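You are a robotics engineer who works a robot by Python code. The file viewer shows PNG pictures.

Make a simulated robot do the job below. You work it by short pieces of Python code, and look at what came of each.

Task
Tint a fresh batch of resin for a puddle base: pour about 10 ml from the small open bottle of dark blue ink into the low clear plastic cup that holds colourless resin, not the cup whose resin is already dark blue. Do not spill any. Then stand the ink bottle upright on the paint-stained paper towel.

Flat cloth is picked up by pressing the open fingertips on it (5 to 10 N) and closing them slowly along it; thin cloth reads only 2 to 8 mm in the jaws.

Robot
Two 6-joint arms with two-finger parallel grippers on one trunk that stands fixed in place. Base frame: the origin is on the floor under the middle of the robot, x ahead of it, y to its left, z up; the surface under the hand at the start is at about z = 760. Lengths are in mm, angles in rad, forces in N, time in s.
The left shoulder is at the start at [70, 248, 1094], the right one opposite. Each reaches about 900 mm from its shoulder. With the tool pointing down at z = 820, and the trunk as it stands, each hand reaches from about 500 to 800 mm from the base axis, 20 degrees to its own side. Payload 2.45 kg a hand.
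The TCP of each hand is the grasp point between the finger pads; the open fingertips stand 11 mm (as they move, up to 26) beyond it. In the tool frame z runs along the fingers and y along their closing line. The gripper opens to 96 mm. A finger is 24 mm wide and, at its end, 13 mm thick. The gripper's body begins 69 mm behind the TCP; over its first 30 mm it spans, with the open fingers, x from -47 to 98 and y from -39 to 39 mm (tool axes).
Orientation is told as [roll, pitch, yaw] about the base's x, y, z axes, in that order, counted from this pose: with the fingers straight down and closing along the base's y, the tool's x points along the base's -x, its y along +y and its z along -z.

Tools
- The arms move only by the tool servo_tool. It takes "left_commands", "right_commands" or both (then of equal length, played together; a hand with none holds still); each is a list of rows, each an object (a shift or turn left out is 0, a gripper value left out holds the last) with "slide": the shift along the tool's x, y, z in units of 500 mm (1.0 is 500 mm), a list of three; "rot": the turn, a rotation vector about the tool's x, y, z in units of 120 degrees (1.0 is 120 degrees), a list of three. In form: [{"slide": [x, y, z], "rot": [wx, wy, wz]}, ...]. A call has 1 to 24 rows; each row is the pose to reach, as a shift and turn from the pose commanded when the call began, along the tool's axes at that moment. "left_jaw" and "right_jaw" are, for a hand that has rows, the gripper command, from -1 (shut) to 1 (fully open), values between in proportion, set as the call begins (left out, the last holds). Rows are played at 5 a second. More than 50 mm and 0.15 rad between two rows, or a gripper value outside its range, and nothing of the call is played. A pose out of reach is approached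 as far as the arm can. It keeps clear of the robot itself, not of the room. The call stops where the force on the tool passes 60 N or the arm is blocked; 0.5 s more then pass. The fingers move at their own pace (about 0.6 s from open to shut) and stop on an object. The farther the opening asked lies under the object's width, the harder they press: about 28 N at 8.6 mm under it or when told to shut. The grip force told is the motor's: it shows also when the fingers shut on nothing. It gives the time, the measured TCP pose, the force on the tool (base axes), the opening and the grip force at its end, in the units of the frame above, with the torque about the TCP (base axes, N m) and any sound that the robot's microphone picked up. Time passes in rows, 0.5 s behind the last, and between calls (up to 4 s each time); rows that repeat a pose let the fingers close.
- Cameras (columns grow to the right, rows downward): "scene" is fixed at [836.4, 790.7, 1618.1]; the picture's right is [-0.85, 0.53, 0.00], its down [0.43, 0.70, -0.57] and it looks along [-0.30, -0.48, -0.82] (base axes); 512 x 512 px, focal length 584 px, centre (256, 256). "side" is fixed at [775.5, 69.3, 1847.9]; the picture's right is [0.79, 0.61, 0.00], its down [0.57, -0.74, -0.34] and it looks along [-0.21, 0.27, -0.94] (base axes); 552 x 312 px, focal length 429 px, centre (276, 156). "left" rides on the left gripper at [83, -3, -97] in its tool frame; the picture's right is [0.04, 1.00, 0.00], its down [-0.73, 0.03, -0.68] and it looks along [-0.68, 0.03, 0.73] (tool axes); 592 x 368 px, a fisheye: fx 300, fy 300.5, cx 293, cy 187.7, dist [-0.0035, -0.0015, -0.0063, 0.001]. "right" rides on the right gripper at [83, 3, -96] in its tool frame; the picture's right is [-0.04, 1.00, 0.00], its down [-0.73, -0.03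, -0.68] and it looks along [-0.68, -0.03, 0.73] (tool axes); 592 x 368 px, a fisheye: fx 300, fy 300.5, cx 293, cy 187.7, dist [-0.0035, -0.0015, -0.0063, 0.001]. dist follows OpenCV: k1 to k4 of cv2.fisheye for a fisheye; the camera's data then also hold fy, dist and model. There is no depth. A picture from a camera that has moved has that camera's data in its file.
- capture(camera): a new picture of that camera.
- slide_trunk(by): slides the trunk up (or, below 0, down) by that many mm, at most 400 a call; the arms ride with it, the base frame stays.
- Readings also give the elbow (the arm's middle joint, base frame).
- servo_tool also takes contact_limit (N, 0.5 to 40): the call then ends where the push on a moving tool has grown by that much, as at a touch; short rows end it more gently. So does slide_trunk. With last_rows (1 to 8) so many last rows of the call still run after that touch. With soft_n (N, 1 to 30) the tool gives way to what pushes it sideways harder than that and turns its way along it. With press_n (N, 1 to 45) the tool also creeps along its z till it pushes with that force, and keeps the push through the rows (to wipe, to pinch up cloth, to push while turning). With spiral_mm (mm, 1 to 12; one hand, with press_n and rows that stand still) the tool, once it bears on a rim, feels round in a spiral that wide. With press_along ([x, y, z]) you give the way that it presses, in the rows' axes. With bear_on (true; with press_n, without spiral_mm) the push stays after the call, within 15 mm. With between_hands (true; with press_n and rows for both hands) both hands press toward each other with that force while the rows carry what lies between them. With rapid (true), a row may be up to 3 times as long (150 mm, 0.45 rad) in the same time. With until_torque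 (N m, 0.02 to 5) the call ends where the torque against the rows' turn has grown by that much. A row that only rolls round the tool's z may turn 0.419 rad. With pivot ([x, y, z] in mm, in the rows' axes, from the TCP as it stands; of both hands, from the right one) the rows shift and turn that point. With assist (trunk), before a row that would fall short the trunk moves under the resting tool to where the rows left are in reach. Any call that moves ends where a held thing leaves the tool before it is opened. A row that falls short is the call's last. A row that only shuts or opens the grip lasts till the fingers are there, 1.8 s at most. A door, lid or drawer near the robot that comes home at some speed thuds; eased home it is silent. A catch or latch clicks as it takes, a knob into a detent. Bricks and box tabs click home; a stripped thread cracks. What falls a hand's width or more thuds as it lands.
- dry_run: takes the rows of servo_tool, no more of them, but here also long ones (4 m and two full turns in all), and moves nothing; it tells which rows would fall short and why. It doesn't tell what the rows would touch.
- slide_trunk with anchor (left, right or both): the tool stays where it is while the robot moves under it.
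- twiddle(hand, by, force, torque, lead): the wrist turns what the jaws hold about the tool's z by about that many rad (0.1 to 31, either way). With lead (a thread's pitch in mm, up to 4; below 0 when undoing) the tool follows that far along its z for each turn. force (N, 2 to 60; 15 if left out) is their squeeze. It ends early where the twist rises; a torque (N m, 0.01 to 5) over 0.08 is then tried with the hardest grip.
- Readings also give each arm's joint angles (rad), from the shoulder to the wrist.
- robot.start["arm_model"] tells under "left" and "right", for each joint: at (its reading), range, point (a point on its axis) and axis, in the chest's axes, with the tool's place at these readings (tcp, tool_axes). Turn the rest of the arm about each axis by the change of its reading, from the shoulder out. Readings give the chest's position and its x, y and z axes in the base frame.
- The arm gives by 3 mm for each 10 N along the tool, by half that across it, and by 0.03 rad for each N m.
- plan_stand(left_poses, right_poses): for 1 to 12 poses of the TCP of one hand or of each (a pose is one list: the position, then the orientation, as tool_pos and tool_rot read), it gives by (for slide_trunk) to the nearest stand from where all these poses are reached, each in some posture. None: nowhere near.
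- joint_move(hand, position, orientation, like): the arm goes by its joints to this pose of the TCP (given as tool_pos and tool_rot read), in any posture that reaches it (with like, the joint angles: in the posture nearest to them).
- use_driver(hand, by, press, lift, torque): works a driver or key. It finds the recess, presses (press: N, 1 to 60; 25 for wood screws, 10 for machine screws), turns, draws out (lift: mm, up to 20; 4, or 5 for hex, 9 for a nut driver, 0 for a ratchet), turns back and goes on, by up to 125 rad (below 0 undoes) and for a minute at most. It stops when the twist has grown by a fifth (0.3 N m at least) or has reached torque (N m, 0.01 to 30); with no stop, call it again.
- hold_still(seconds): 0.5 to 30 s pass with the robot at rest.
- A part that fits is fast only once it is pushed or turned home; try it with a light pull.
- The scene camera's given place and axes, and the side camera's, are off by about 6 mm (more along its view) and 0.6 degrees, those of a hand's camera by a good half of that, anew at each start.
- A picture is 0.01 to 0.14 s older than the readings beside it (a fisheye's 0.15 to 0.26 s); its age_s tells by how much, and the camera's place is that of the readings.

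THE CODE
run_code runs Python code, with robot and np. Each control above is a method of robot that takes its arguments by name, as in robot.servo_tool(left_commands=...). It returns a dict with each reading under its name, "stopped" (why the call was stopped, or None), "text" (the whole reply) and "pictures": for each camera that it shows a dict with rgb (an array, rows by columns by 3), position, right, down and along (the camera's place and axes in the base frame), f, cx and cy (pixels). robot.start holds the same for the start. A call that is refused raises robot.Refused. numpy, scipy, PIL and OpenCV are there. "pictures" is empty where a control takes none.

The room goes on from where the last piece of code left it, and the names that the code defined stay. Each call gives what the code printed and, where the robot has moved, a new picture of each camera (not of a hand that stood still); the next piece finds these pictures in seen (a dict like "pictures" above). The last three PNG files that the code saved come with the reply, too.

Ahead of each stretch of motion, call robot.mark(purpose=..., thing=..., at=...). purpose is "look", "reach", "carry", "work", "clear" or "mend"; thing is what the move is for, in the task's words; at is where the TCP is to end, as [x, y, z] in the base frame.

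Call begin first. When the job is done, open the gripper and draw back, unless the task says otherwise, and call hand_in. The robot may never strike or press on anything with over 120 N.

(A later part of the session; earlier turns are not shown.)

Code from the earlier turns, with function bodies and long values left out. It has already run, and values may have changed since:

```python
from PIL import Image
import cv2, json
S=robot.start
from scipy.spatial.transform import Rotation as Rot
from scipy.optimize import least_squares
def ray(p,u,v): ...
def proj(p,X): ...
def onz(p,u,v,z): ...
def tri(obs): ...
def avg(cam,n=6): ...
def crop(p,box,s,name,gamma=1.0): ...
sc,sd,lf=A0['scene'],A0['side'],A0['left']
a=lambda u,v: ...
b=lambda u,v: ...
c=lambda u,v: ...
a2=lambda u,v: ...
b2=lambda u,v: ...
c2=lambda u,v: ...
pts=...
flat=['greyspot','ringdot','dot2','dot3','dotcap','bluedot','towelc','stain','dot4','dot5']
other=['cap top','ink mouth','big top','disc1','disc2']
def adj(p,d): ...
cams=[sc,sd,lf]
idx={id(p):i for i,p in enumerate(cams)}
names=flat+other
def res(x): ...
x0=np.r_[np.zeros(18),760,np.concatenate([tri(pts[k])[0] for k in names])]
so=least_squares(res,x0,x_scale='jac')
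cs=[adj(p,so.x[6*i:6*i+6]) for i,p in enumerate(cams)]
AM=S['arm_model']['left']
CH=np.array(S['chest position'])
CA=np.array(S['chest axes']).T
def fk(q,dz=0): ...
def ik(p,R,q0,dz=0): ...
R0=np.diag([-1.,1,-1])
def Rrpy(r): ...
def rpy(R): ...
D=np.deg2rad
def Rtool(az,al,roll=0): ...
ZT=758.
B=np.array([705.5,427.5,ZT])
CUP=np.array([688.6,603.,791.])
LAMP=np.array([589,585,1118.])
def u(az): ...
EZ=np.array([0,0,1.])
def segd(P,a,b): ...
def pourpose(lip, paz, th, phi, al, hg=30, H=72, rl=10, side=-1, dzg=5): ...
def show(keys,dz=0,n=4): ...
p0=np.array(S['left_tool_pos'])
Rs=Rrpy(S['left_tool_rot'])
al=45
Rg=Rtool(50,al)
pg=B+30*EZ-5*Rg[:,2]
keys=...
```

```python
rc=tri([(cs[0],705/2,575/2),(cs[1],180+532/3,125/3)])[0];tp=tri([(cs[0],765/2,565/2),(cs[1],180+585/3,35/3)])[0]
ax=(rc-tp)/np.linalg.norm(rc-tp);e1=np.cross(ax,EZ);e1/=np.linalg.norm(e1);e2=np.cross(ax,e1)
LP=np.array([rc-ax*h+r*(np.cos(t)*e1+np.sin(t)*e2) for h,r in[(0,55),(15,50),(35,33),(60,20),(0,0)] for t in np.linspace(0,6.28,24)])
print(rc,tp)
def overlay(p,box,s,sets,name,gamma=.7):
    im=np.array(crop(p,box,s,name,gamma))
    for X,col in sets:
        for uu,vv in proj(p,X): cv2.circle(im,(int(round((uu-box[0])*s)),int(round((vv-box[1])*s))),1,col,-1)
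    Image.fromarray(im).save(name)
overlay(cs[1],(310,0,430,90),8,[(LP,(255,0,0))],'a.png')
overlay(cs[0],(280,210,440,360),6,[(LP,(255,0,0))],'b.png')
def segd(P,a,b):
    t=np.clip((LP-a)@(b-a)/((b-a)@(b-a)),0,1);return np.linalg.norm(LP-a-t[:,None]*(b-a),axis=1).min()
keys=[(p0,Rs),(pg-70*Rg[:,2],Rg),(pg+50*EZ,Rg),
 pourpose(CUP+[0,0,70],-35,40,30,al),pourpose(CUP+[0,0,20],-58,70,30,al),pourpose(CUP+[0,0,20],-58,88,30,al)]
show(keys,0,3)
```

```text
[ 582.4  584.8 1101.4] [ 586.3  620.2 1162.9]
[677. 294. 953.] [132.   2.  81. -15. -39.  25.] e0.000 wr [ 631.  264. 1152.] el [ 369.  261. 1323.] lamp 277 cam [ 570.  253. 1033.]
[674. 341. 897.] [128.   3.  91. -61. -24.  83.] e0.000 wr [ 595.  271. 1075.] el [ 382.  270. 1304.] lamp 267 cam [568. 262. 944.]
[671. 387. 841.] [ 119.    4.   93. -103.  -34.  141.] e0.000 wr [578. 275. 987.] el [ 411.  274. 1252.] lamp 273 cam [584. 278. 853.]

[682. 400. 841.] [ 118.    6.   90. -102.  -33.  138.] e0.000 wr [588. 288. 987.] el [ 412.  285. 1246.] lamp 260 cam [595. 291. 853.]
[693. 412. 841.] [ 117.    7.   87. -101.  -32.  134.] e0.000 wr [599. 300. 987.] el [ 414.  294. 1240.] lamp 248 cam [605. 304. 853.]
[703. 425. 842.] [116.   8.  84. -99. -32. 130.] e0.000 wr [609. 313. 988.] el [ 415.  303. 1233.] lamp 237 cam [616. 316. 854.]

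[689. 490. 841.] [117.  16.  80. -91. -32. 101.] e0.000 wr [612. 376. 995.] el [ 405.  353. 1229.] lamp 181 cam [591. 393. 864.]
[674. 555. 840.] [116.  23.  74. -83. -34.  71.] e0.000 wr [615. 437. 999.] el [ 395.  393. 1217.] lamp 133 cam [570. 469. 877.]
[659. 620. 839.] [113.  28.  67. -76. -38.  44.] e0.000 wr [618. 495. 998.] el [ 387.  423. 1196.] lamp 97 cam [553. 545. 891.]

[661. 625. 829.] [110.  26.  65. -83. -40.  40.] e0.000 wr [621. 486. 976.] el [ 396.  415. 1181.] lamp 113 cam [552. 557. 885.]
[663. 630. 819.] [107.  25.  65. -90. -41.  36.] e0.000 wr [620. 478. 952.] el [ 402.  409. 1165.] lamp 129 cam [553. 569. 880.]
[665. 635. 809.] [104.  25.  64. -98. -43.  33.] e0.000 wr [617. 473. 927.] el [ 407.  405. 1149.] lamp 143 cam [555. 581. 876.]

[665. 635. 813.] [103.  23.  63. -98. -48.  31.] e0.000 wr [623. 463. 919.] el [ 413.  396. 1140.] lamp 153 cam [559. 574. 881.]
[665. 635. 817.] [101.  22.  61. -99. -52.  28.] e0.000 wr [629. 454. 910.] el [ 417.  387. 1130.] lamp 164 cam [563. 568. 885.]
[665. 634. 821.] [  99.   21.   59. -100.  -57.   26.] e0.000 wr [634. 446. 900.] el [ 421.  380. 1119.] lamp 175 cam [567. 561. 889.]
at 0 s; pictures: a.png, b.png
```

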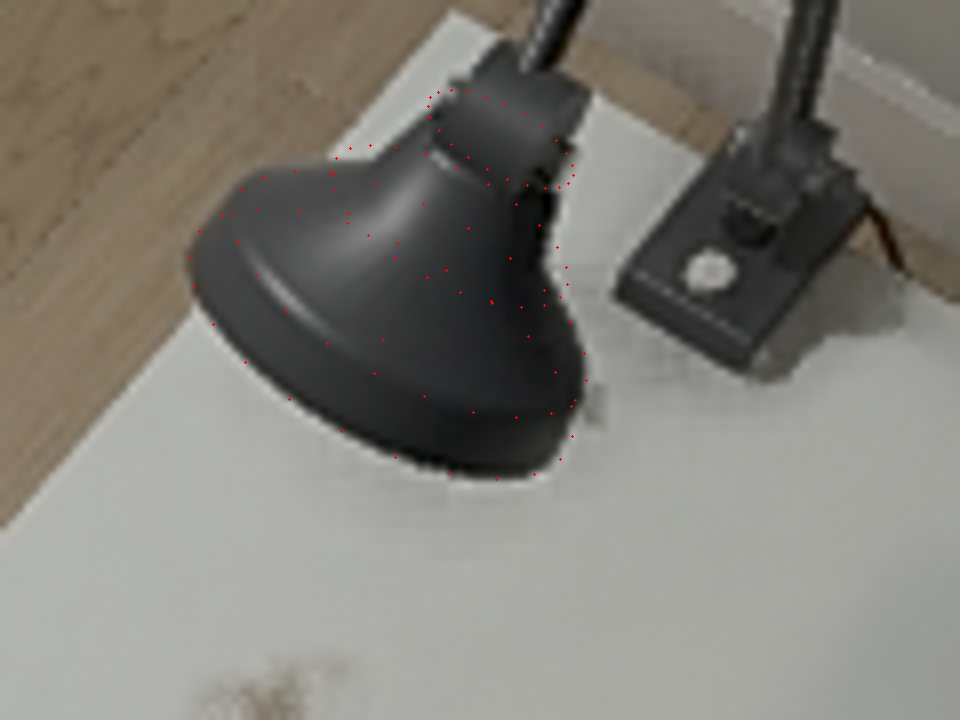

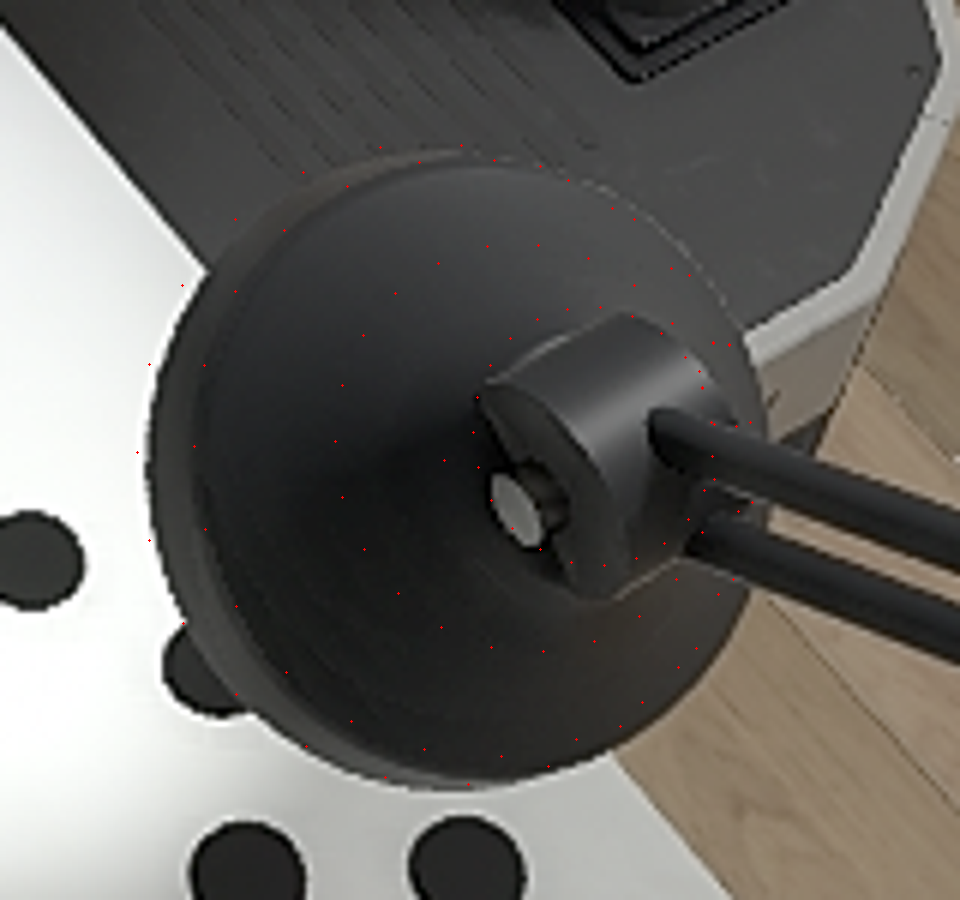

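```python
cmd={'p':np.array(S['left_tool_pos'],float),'R':Rrpy([0,0,0])}
def mkrows(poses):
    return [{'slide':(cmd['R'].T@(p-cmd['p'])/500).tolist(),'rot':(Rot.from_matrix(cmd['R'].T@R).as_rotvec()/D(120)).tolist()} for p,R in poses]
def ease(n): 
    t=np.arange(1,n+1)/n;return t*t*(3-2*t)
def line(p1,R1,n):
    w=Rot.from_matrix(R1@cmd['R'].T).as_rotvec()
    return [(cmd['p']+(p1-cmd['p'])*s,Rot.from_rotvec(w*s).as_matrix()@cmd['R']) for s in ease(n)]
LOG=[]
def rep(r):
    print('t',r['time_s'],'stop',r['stopped'],'pos',r['left_tool_pos'],'cmd',cmd['p'].round(1),'rot',r['left_tool_rot'],'cmd',rpy(cmd['R']).round(3),'F',r['left_wrist_force'],'T',r['left_wrist_torque'],'open',r['left_opening'],r['left_finger_force'],'q',np.rad2deg(r['left_joint angles']).round(0),'chest',r['chest position'])
def play(poses,**kw):
    r=robot.servo_tool(left_commands=mkrows(poses),**kw)
    if r['stopped'] is None: cmd['p'],cmd['R']=np.array(poses[-1][0]),poses[-1][1]
    else: cmd['p'],cmd['R']=np.array(r['left_tool_pos']),Rrpy(r['left_tool_rot'])
    LOG.append(r);rep(r);return r
Rg=Rtool(50,45);pg=B+30*EZ-5*Rg[:,2];pre=pg-75*Rg[:,2]
ps=line(pre,Rg,20)
d=robot.dry_run(left_commands=mkrows(ps));print(d['text'])
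```

```text
every row is in reach
at 0 s; pictures: scene, side
```

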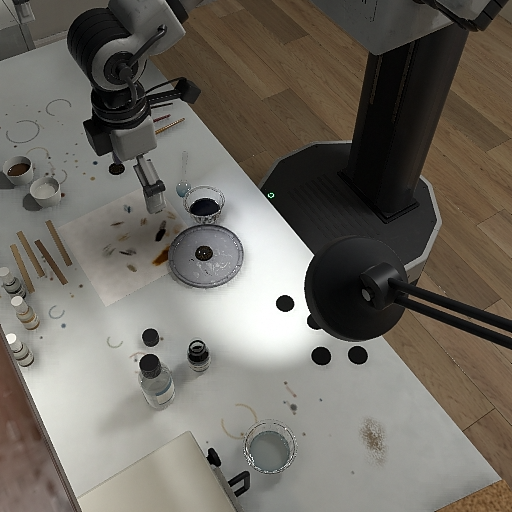

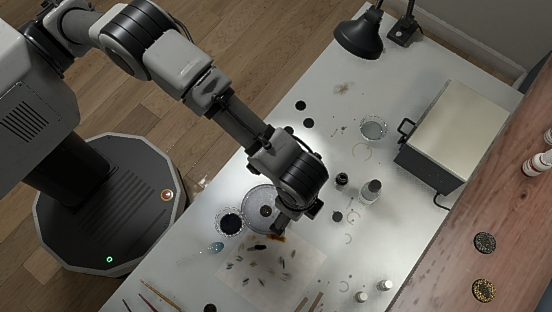

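```python
robot.mark(purpose='reach',thing='small open bottle of dark blue ink',at=pg.tolist())
r=play(ps,left_jaw=0.4);print(r['text'])
L1=avg('left',8)
crop(L1,(0,0,592,368),2,'a.png',.7)
```

```text
t 5.0 stop None pos [668.4, 383.5, 844.6] cmd [669.1 384.2 844.6] rot [0.005, -0.786, 0.873] cmd [ 0.    -0.785  0.873] F [0.4, -0.6, 0.2] T [0.0, -0.01, 0.04] open 66.9 0.0 q [ 121.    4.    0.   96. -105.  -34.  143.] chest [3.9, -0.1, 1094.9]
time_s: 5.0
left_tool_pos: [668.4, 383.5, 844.6]
left_tool_rot: [0.005, -0.786, 0.873]
left_wrist_force: [0.4, -0.6, 0.2]
left_wrist_torque: [0.0, -0.01, 0.04]
left_opening: 66.9
left_finger_force: 0.0
left_joint angles: [2.114, 0.063, 0.0, 1.667, -1.826, -0.593, 2.501]
left_elbow: [407.1, 271.9, 1258.6]
right_tool_pos: [679.4, -248.9, 1010.7]
right_tool_rot: [-0.002, 0.003, -0.003]
right_wrist_force: [-0.2, -0.9, 0.0]
right_wrist_torque: [0.04, 0.01, 0.02]
right_opening: 95.9
right_finger_force: 0.0
right_joint angles: [2.276, 0.0, 0.0, 1.11, -0.002, -1.162, 0.002]
right_elbow: [376.1, -249.3, 1313.5]
left joints allow a turn about the tool's z of: [5.411, -0.524]
trunk travel left (down, up): [-579.0, 261.0]
chest position: [3.9, -0.1, 1094.9]
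chest axes: [[1.0, 0.0, -0.0048], [0.0, 1.0, -0.0002], [0.0048, 0.0002, 1.0]]
at 5 s; pictures: scene, left, side, a.png
```

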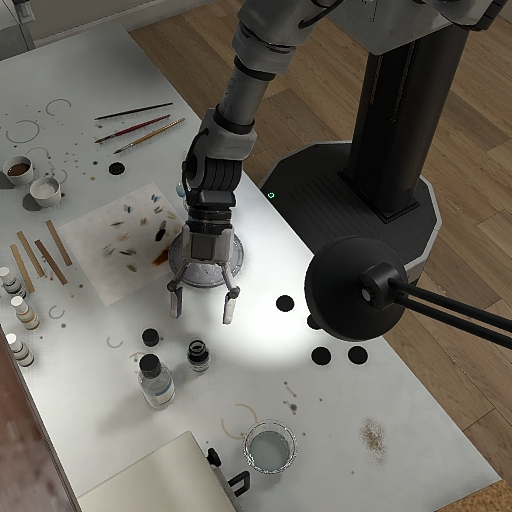

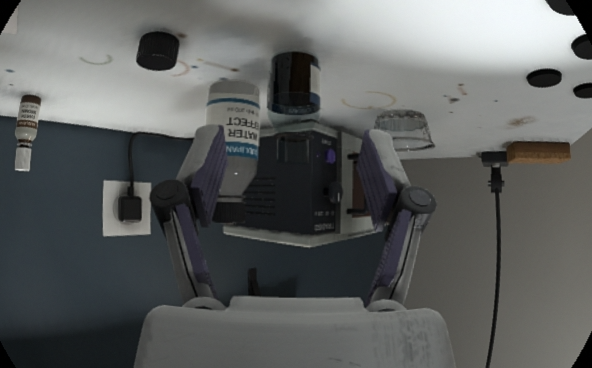

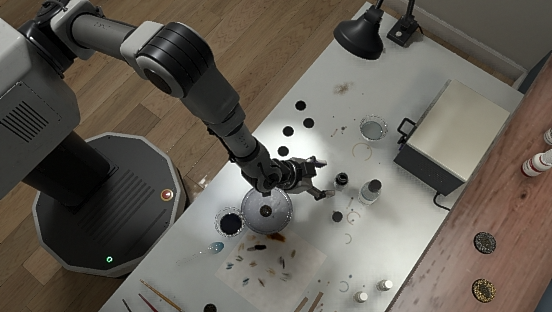

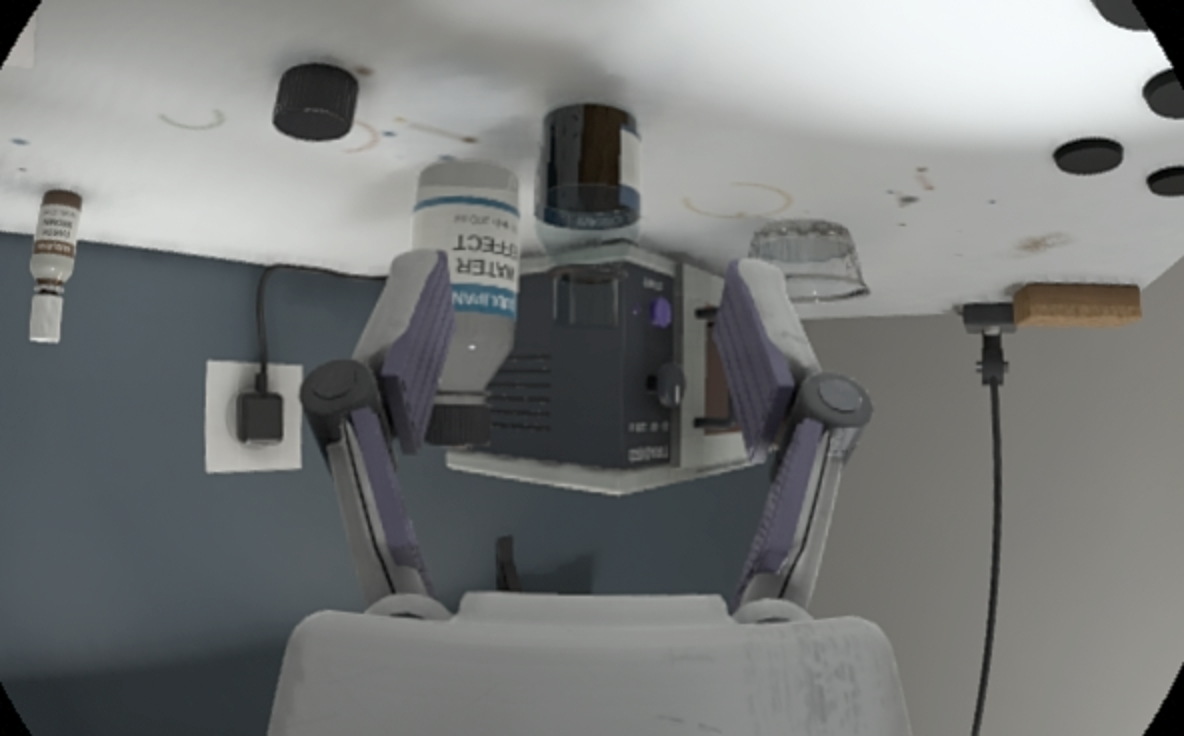

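```python
def virt(p,target,half_w,half_h,s,name=None,gamma=.6,up=EZ,mid=None):
    # upright view on a vertical plane through target, s px per mm
    o=np.array(p['position']);f=np.array(target,float)-o;f=f-up*(f@up);f/=np.linalg.norm(f);rt=np.cross(f,up)
    xs=(np.arange(int(2*half_w*s))+.5)/s-half_w;ys=half_h-(np.arange(int(2*half_h*s))+.5)/s
    X=np.array(target)+xs[None,:,None]*rt+ys[:,None,None]*up
    uv=proj(p,X.reshape(-1,3)).reshape(len(ys),len(xs),2).astype(np.float32)-.5
    src=p.get('rgbf',p['rgb']).astype(np.float32)
    im=cv2.remap(src,uv[...,0],uv[...,1],cv2.INTER_CUBIC)
    im=(255*(np.clip(im,0,255)/255)**gamma).astype(np.uint8)
    if name: Image.fromarray(im).save(name)
    return im,rt
L1=avg('left',16)
crop(L1,(250,40,345,175),8,'a.png',.5)
crop(L1,(330,70,480,165),8,'b.png',.8)
crop(L1,(0,15,250,100),5,'c.png',.8)
```

```text
at 5 s; pictures: a.png, b.png, c.png
```

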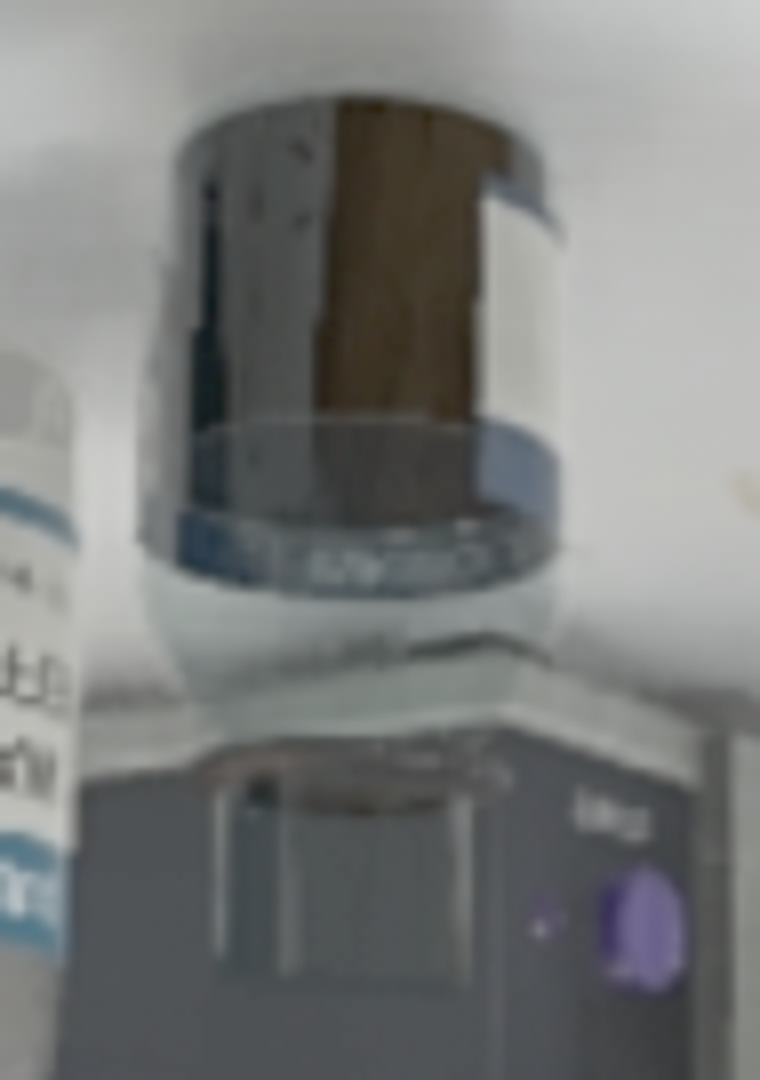

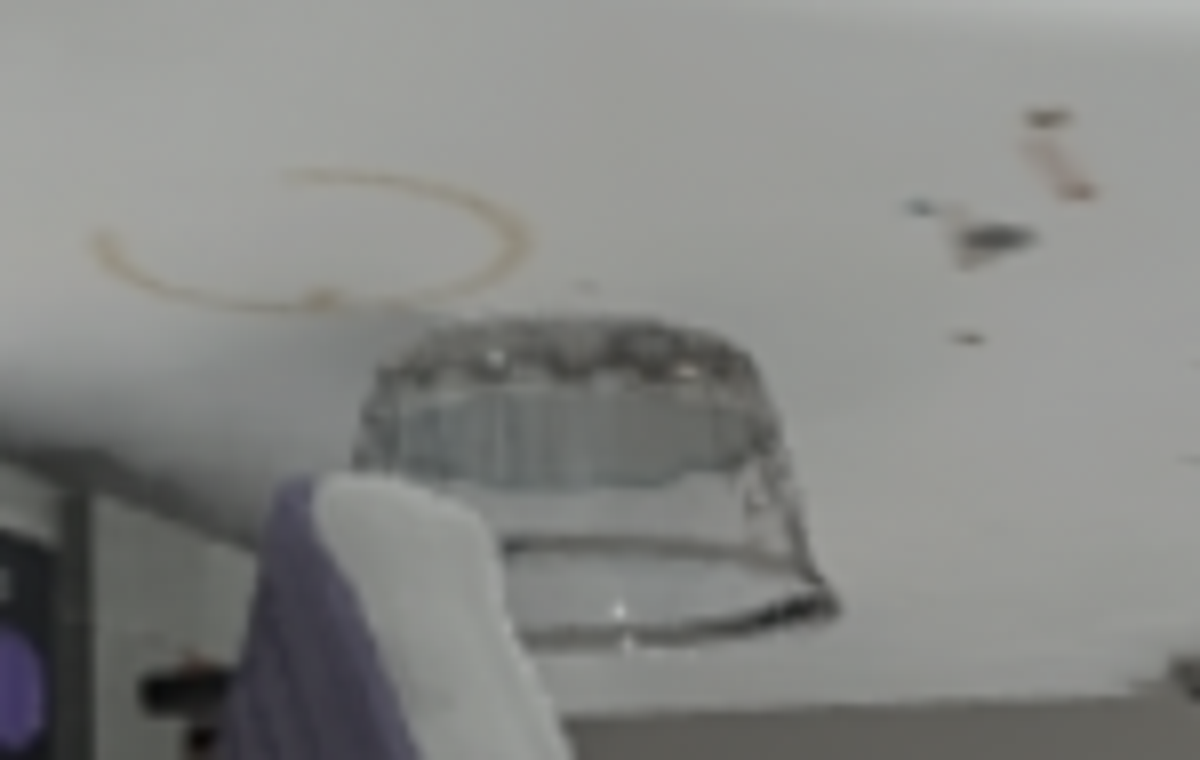

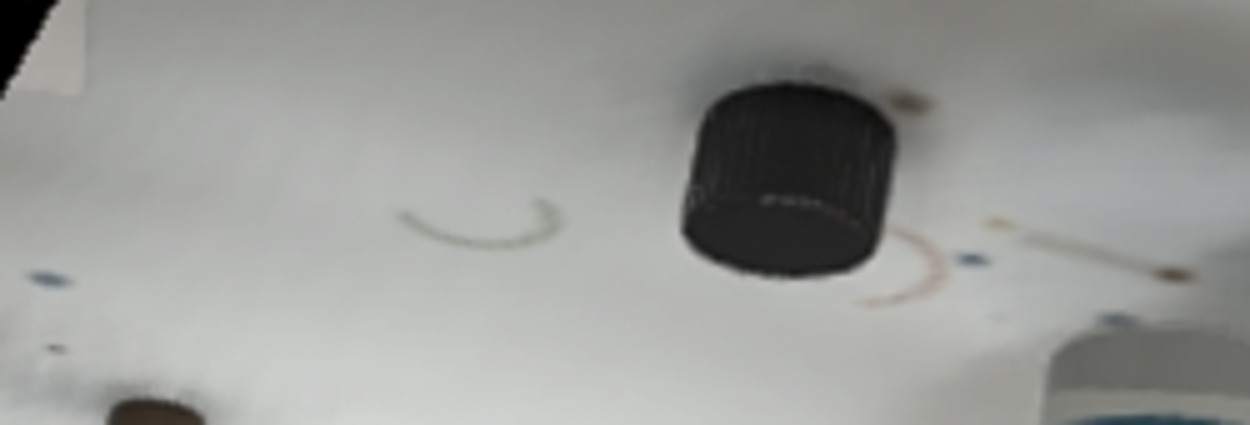

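```python
e_=lambda uu,v:(L1,330+uu/8,70+v/8)
f_=lambda uu,v:(L1,uu/5,15+v/5)
pts['greyspot'].append(e_(995,237));pts['ringdot'].append(e_(322,297));pts['dot3'].append(e_(967,338))
pts['dotcap'].append(f_(908,102));pts['bluedot'].append(f_(48,278));pts['towelc'].append(f_(82,95))
pts['browndot']=[b(366,757),c(301,314),f_(1172,274)]
pts['blue2']=[a(128,300),b(365,838),c(221,351),f_(970,259)]
pts['red1']=[a(924,479),b(257,277),c(723,11),e_(1077,191)]
pts['br1']=[a(878,414),b(222,323),e_(1047,117)]
pts['blue3']=[a(873,511),b(296,303),c(710,60),e_(921,207)]
flat=['greyspot','ringdot','dot2','dot3','dotcap','bluedot','towelc','stain','dot4','dot5','browndot','blue2','red1','br1','blue3']
names=flat+other
def adjh(p,d,e=np.zeros(6)):
    M=np.c_[p['right'],p['down'],p['along']]
    return adj(p,np.r_[M@d[:3],M@d[3:6]]+e)
hands=[lf,L1]
def bundle():
    nh=len(hands);o=19+6*nh
    def cam(x):
        m={id(sc):adj(sc,x[:6]),id(sd):adj(sd,x[6:12])}
        for i,h in enumerate(hands): m[id(h)]=adjh(h,x[12:18],x[19+6*i:25+6*i])
        return m
    def res(x):
        m=cam(x);zt=x[18];r=[(zt-760)/4]
        for i in range(3):
            s=1 if i<2 else .5
            r+=list(x[6*i:6*i+3]/(5*s))+list(x[6*i+3:6*i+6]/(0.007*s))
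        for i in range(nh): r+=list(x[19+6*i:22+6*i]/.4)+list(x[22+6*i:25+6*i]/.003)
        for j,k in enumerate(names):
            X=x[o+3*j:o+3+3*j]
            if k in flat: r.append((X[2]-zt)/0.2)
            for p,uu,v in pts[k]: r+=list((proj(m[id(p)],X)[0]-[uu,v])/0.3)
        return np.array(r)
    x0=np.r_[np.zeros(18),760,np.zeros(6*nh),np.concatenate([tri(pts[k])[0] for k in names])]
    so=least_squares(res,x0,x_scale='jac',loss='soft_l1');print(so.cost,so.x[:18].reshape(3,6).round(4),so.x[18],so.x[19:o].reshape(-1,6).round(4))
    return so.x,cam(so.x)
np.set_printoptions(suppress=True,linewidth=150)
X,CM=bundle()
for k in ['ink mouth','cup rim','cup liquid','big top','greyspot','bluedot']: print(k,*tri([(CM[id(p)],uu,v) for p,uu,v in pts[k]]))
Bm=tri([(CM[id(p)],uu,v) for p,uu,v in pts['ink mouth']])[0];ZT=X[18]
def grid(im,hw,hh,s,z0,name,step=5):
    im=im.copy()
    for x in range(-int(hw)//step*step,int(hw)+1,step):
        for z in range(-20,140,step): cv2.circle(im,(int((x+hw)*s),int((hh-(z-z0))*s)),1,(255,0,0),-1)
        cv2.putText(im,str(x),(int((x+hw)*s)-8,12),0,.4,(255,255,0))
    for z in range(-20,140,step): cv2.putText(im,str(z),(0,int((hh-(z-z0))*s)+4),0,.4,(255,255,0))
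    Image.fromarray(im).save(name)
im,rt=virt(CM[id(L1)],[Bm[0],Bm[1],ZT+35],28,45,12,gamma=.5);grid(im,28,45,12,35,'a.png');print(rt,CM[id(L1)]['position'])
```

```text
87.02354341432759 [[-2.163   5.0613 -2.8194  0.0054  0.0024 -0.0063]
 [-4.2458 -2.5313 -2.1063  0.0049  0.004   0.0038]
 [-0.001   0.6217 -6.1456 -0.0047 -0.0005  0.0007]] 760.6443770870216 [[ 0.0233  0.0334  0.0714  0.0003 -0.001   0.0015]
 [ 0.0102 -0.0418 -0.0489  0.002   0.0003 -0.0017]]
ink mouth [701.8 428.3 819.1] [0.4, 0.8, 0.5]
cup rim [685.1 604.  792.8] [0.4, 1.1, 0.7]
cup liquid [685.2 603.8 774.8] [0.9, 1.4, 0.9]
big top [777.3 440.6 875.7] [0.2, 0.4, 0.3]
greyspot [617.3 565.9 760.4] [0.1, 0.2, 0.2, 0.2]
bluedot [858.1 250.9 760.4] [0.3, 0.3, 0.1, 0.3]
[ 0.78066497 -0.62494976  0.        ] [584.01178103 281.16315264 855.20635536]
at 5 s; pictures: a.png
```

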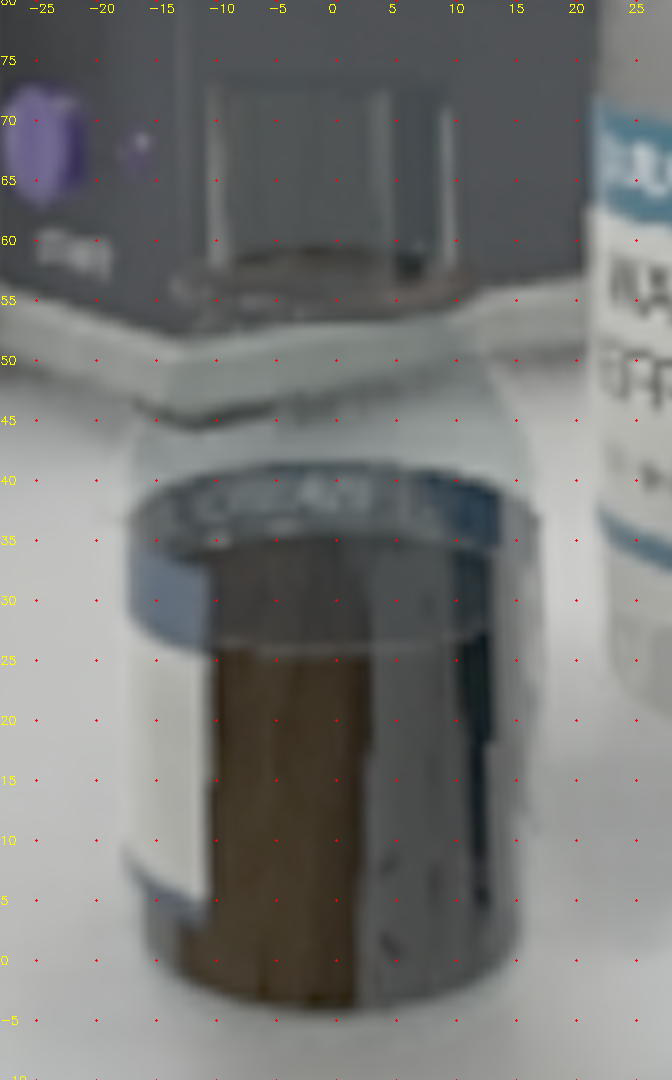

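```python
for k in flat: print(k,*tri([(CM[id(p)],uu,v) for p,uu,v in pts[k]]))
Pm=np.array(r['left_tool_pos']);Rm=Rrpy(r['left_tool_rot'])
fing=[Pm+Rm@[x,y,z] for y in(-33.45,33.45) for x in(-12,12) for z in range(-25,26,5)]
overlay(CM[id(L1)],(140,100,450,300),4,[(fing,(255,0,0))],'a.png')
s1=avg('scene');overlay(adj(s1,X[:6]),(150,230,260,390),7,[(fing,(255,0,0))],'b.png')
s2=avg('side');overlay(adj(s2,X[6:12]),(280,140,370,220),10,[(fing,(255,0,0))],'c.png')
```

```text
greyspot [617.3 565.9 760.4] [0.1, 0.2, 0.2, 0.2]
ringdot [704.3 559.1 760.9] [0.2, 0.2, 0.2, 0.3]
dot2 [753.2 541.9 760.3] [0.2, 0.3, 0.2]
dot3 [627.2 607.5 760.8] [0.1, 0.1, 0.2, 0.2]
dotcap [732.8 358.  760.3] [0.4, 0.2, 0.3, 0.2]
bluedot [858.1 250.9 760.4] [0.3, 0.3, 0.1, 0.3]
towelc [784.6 255.  760.8] [0.9, 1.0, 0.1, 0.6]
stain [715.1 209.  762.1] [0.5, 0.5, 0.3]
dot4 [804.2 195.2 760.1] [0.2, 0.3, 0.1]
dot5 [600.  688.9 760. ] [0.1, 0.1]
browndot [750.3 416.7 760.5] [0.3, 0.1, 0.2]
blue2 [771.3 385.8 765.9] [18.9, 5.4, 6.6, 8.0]
red1 [605.5 552.1 760.6] [0.0, 0.1, 0.2, 0.2]
br1 [605.8 527.3 760.8] [0.1, 0.3, 0.2]
blue3 [624.3 552.2 760.7] [0.1, 0.2, 0.5, 0.2]
at 5 s; pictures: a.png, b.png, c.png
```

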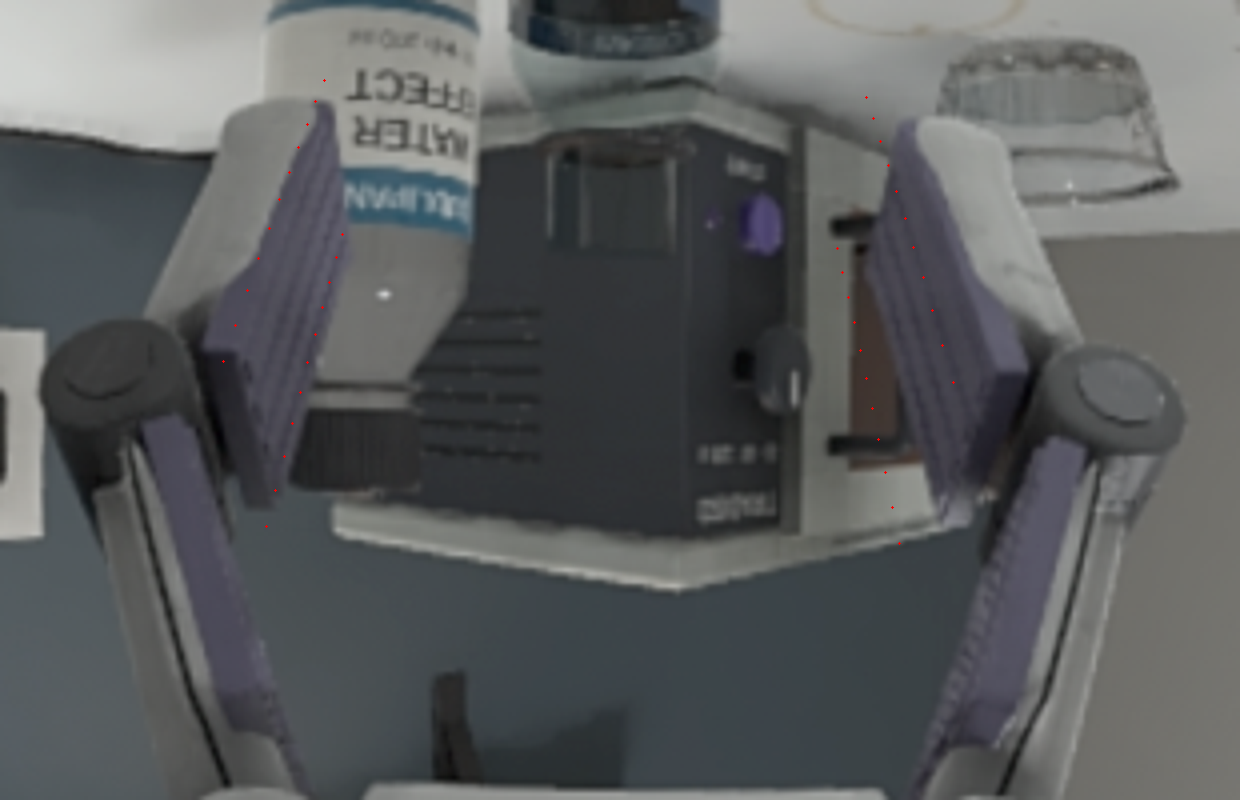

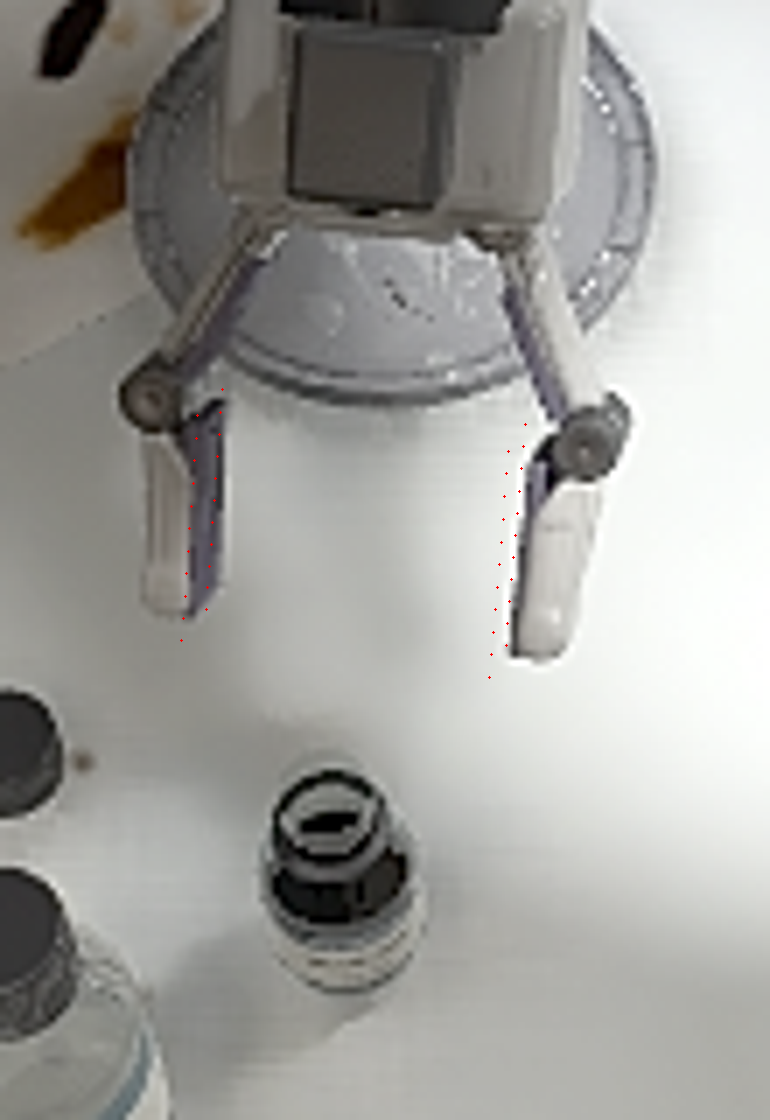

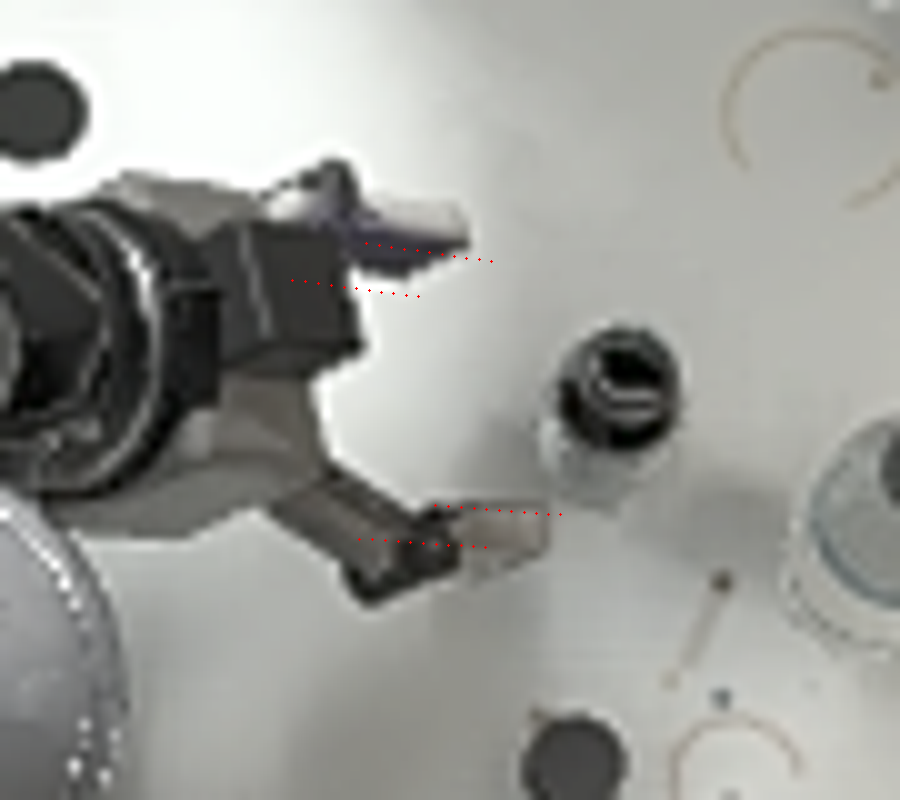

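```python
pts['blue2']=pts['blue2'][1:]
P1,R1=Pm.copy(),Rm.copy()
pose={id(lf):(p0,Rs),id(L1):(P1,R1)}
# tool points: name -> (prior, sigma, [(cam, pose, signs, u, v)])
TP={'kn1':([14,42,-22],[3,5,5],[(L1,(P1,R1),[1,-1,1],140+106/4,100+371/4),(L1,(P1,R1),[1,1,1],140+1118/4,100+390/4),(sc,(P1,R1),[-1,-1,1],150+152/7,230+395/7),(sc,(P1,R1),[-1,1,1],150+586/7,230+447/7)]),
'kn0':([14,56,-30],[3,5,5],[(lf,(p0,Rs),[1,-1,1],246/2,421/2),(lf,(p0,Rs),[1,1,1],925/2,438/2)]),
'pad1':([12,33.45,-24],[.5,.2,3],[(L1,(P1,R1),[1,-1,1],140+234/4,100+352/4),(L1,(P1,R1),[1,1,1],140+997/4,100+373/4),(L1,(P1,R1),[-1,-1,1],140+275/4,100+506/4),(L1,(P1,R1),[-1,1,1],140+942/4,100+524/4)])}
def bundle():
    nh=len(hands);o=19+6*nh;o2=o+3*len(names)
    def cam(x):
        m={id(sc):adj(sc,x[:6]),id(sd):adj(sd,x[6:12])}
        for i,h in enumerate(hands): m[id(h)]=adjh(h,x[12:18],x[19+6*i:25+6*i])
        return m
    def res(x):
        m=cam(x);zt=x[18];r=[(zt-760)/4]
        for i in range(3):
            s=1 if i<2 else .5
            r+=list(x[6*i:6*i+3]/(5*s))+list(x[6*i+3:6*i+6]/(0.007*s))
        for i in range(nh): r+=list(x[19+6*i:22+6*i]/.5)+list(x[22+6*i:25+6*i]/.003)
        for j,k in enumerate(names):
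            X=x[o+3*j:o+3+3*j]
            if k in flat: r.append((X[2]-zt)/0.2)
            for p,uu,v in pts[k]: r+=list((proj(m[id(p)],X)[0]-[uu,v])/0.3)
        for j,(pr,sg,ob) in enumerate(TP.values()):
            X=x[o2+3*j:o2+3+3*j];r+=list((X-pr)/np.array(sg))
            for p,(pp,RR),s,uu,v in ob:
                cc=m[id(p)] if p.get('model')!='fisheye' else adjh(p,x[12:18])
                r+=list((proj(cc,pp+RR@(X*s))[0]-[uu,v])/0.6)
        return np.array(r)
    x0=np.r_[np.zeros(18),760,np.zeros(6*nh),np.concatenate([tri(pts[k])[0] for k in names]),np.concatenate([v[0] for v in TP.values()])]
    so=least_squares(res,x0,x_scale='jac',loss='soft_l1');print(so.cost,so.x[:18].reshape(3,6).round(4),so.x[18],so.x[19:o].reshape(-1,6).round(4),so.x[o2:].round(1))
    return so.x,cam(so.x)
X,CM=bundle()
for k in ['ink mouth','cup rim','cup liquid','big top','greyspot','bluedot']: print(k,*tri([(CM[id(p)],uu,v) for p,uu,v in pts[k]]))
Bm=tri([(CM[id(p)],uu,v) for p,uu,v in pts['ink mouth']])[0];ZT=X[18]
im,rt=virt(CM[id(L1)],[Bm[0],Bm[1],ZT+35],28,45,12,gamma=.5);grid(im,28,45,12,35,'b.png');print(rt,CM[id(L1)]['position'])
overlay(CM[id(L1)],(140,100,450,300),4,[(fing,(255,0,0))],'a.png')
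```

```text
45.16261739834966 [[-1.2142  2.3157 -1.531   0.0063  0.0011 -0.0054]
 [-2.6265 -3.8137 -2.6347  0.0058  0.0027  0.005 ]
 [-3.109   2.9411 -4.7221 -0.0062  0.0012  0.0021]] 763.1151345102923 [[ 0.0011  0.5048  0.1276  0.0019 -0.0016  0.0039]
 [-0.1103 -0.3279 -0.1445  0.      0.0003 -0.0019]] [ 10.7  46.5 -28.2   3.3  69.2 -30.5  11.   34.4 -26.1]
ink mouth [704.4 426.9 821.3] [0.4, 0.8, 0.6]
cup rim [687.5 602.3 795.5] [0.4, 1.1, 0.8]
cup liquid [687.7 602.1 777.5] [0.9, 1.5, 0.9]
big top [779.6 439.1 877.9] [0.3, 0.5, 0.4]
greyspot [620.  564.2 762.9] [0.1, 0.3, 0.3, 0.2]
bluedot [860.5 250.3 762.9] [0.2, 0.2, 0.1, 0.2]
[ 0.78137916 -0.62405658  0.        ] [587.22089901 280.18043924 857.45437255]
at 5 s; pictures: b.png, a.png
```

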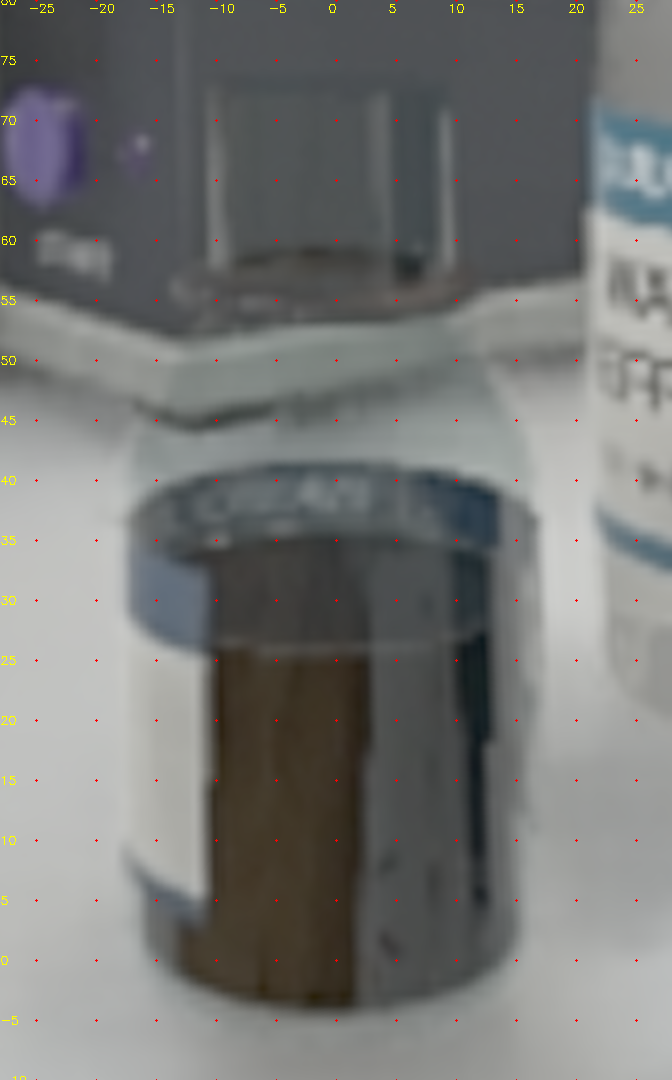

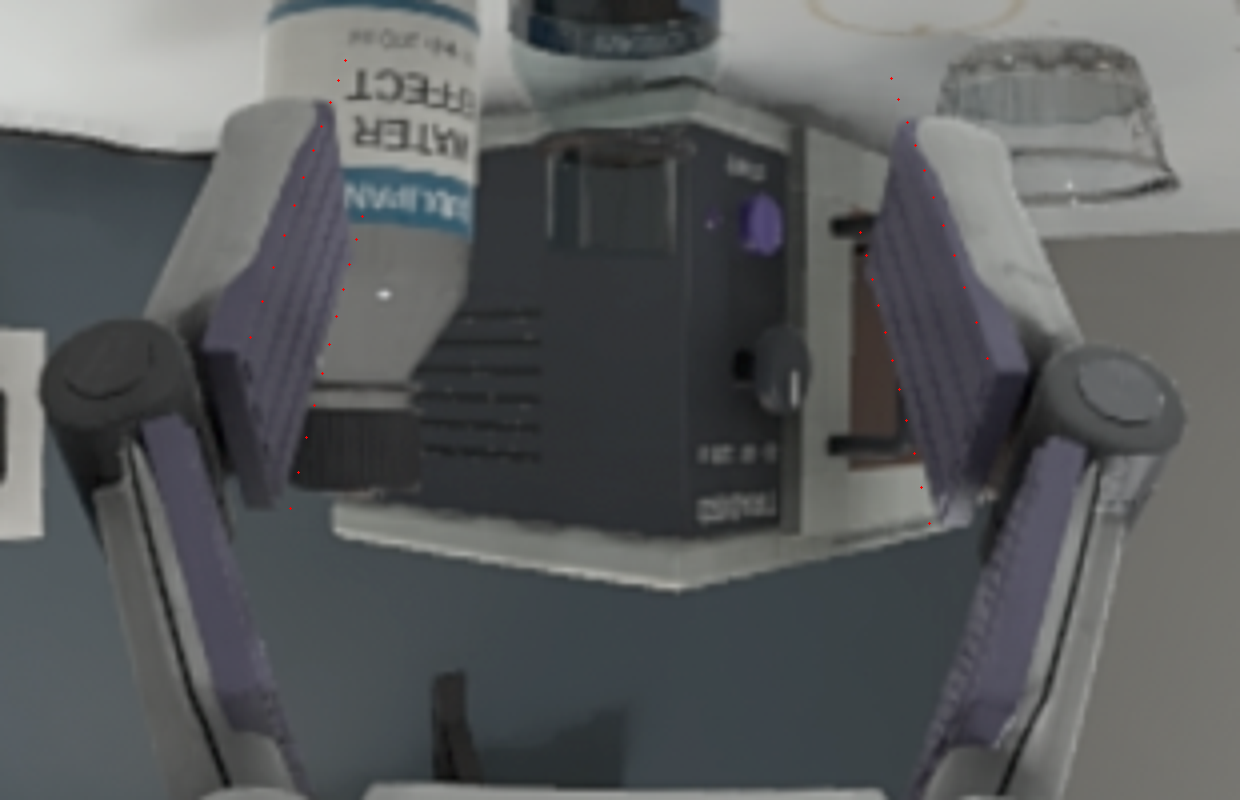

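```python
B=np.array([704.1,427.2,762.]);pg=B+28*EZ-5*Rg[:,2]
robot.mark(purpose='reach',thing='small open bottle of dark blue ink',at=pg.tolist())
r=play(line(pg,Rg,10));P2,R2=np.array(r['left_tool_pos']),Rrpy(r['left_tool_rot'])
L2=avg('left',16)
crop(L2,(0,0,592,368),2,'a.png',.7)
im,rt=virt(adjh(L2,X[12:18]),B+35*EZ,40,45,12,gamma=.5);grid(im,40,45,12,35,'b.png')
```

```text
t 7.2 stop None pos [700.9, 426.3, 794.5] cmd [701.8 424.5 793.5] rot [0.004, -0.784, 0.874] cmd [-0.    -0.785  0.873] F [0.2, -0.2, 0.0] T [-0.03, -0.01, -0.03] open 66.9 0.0 q [ 112.    8.    0.   83. -105.  -32.  138.] chest [4.1, 0.1, 1094.9]
at 7 s; pictures: scene, left, side, a.png, b.png
```

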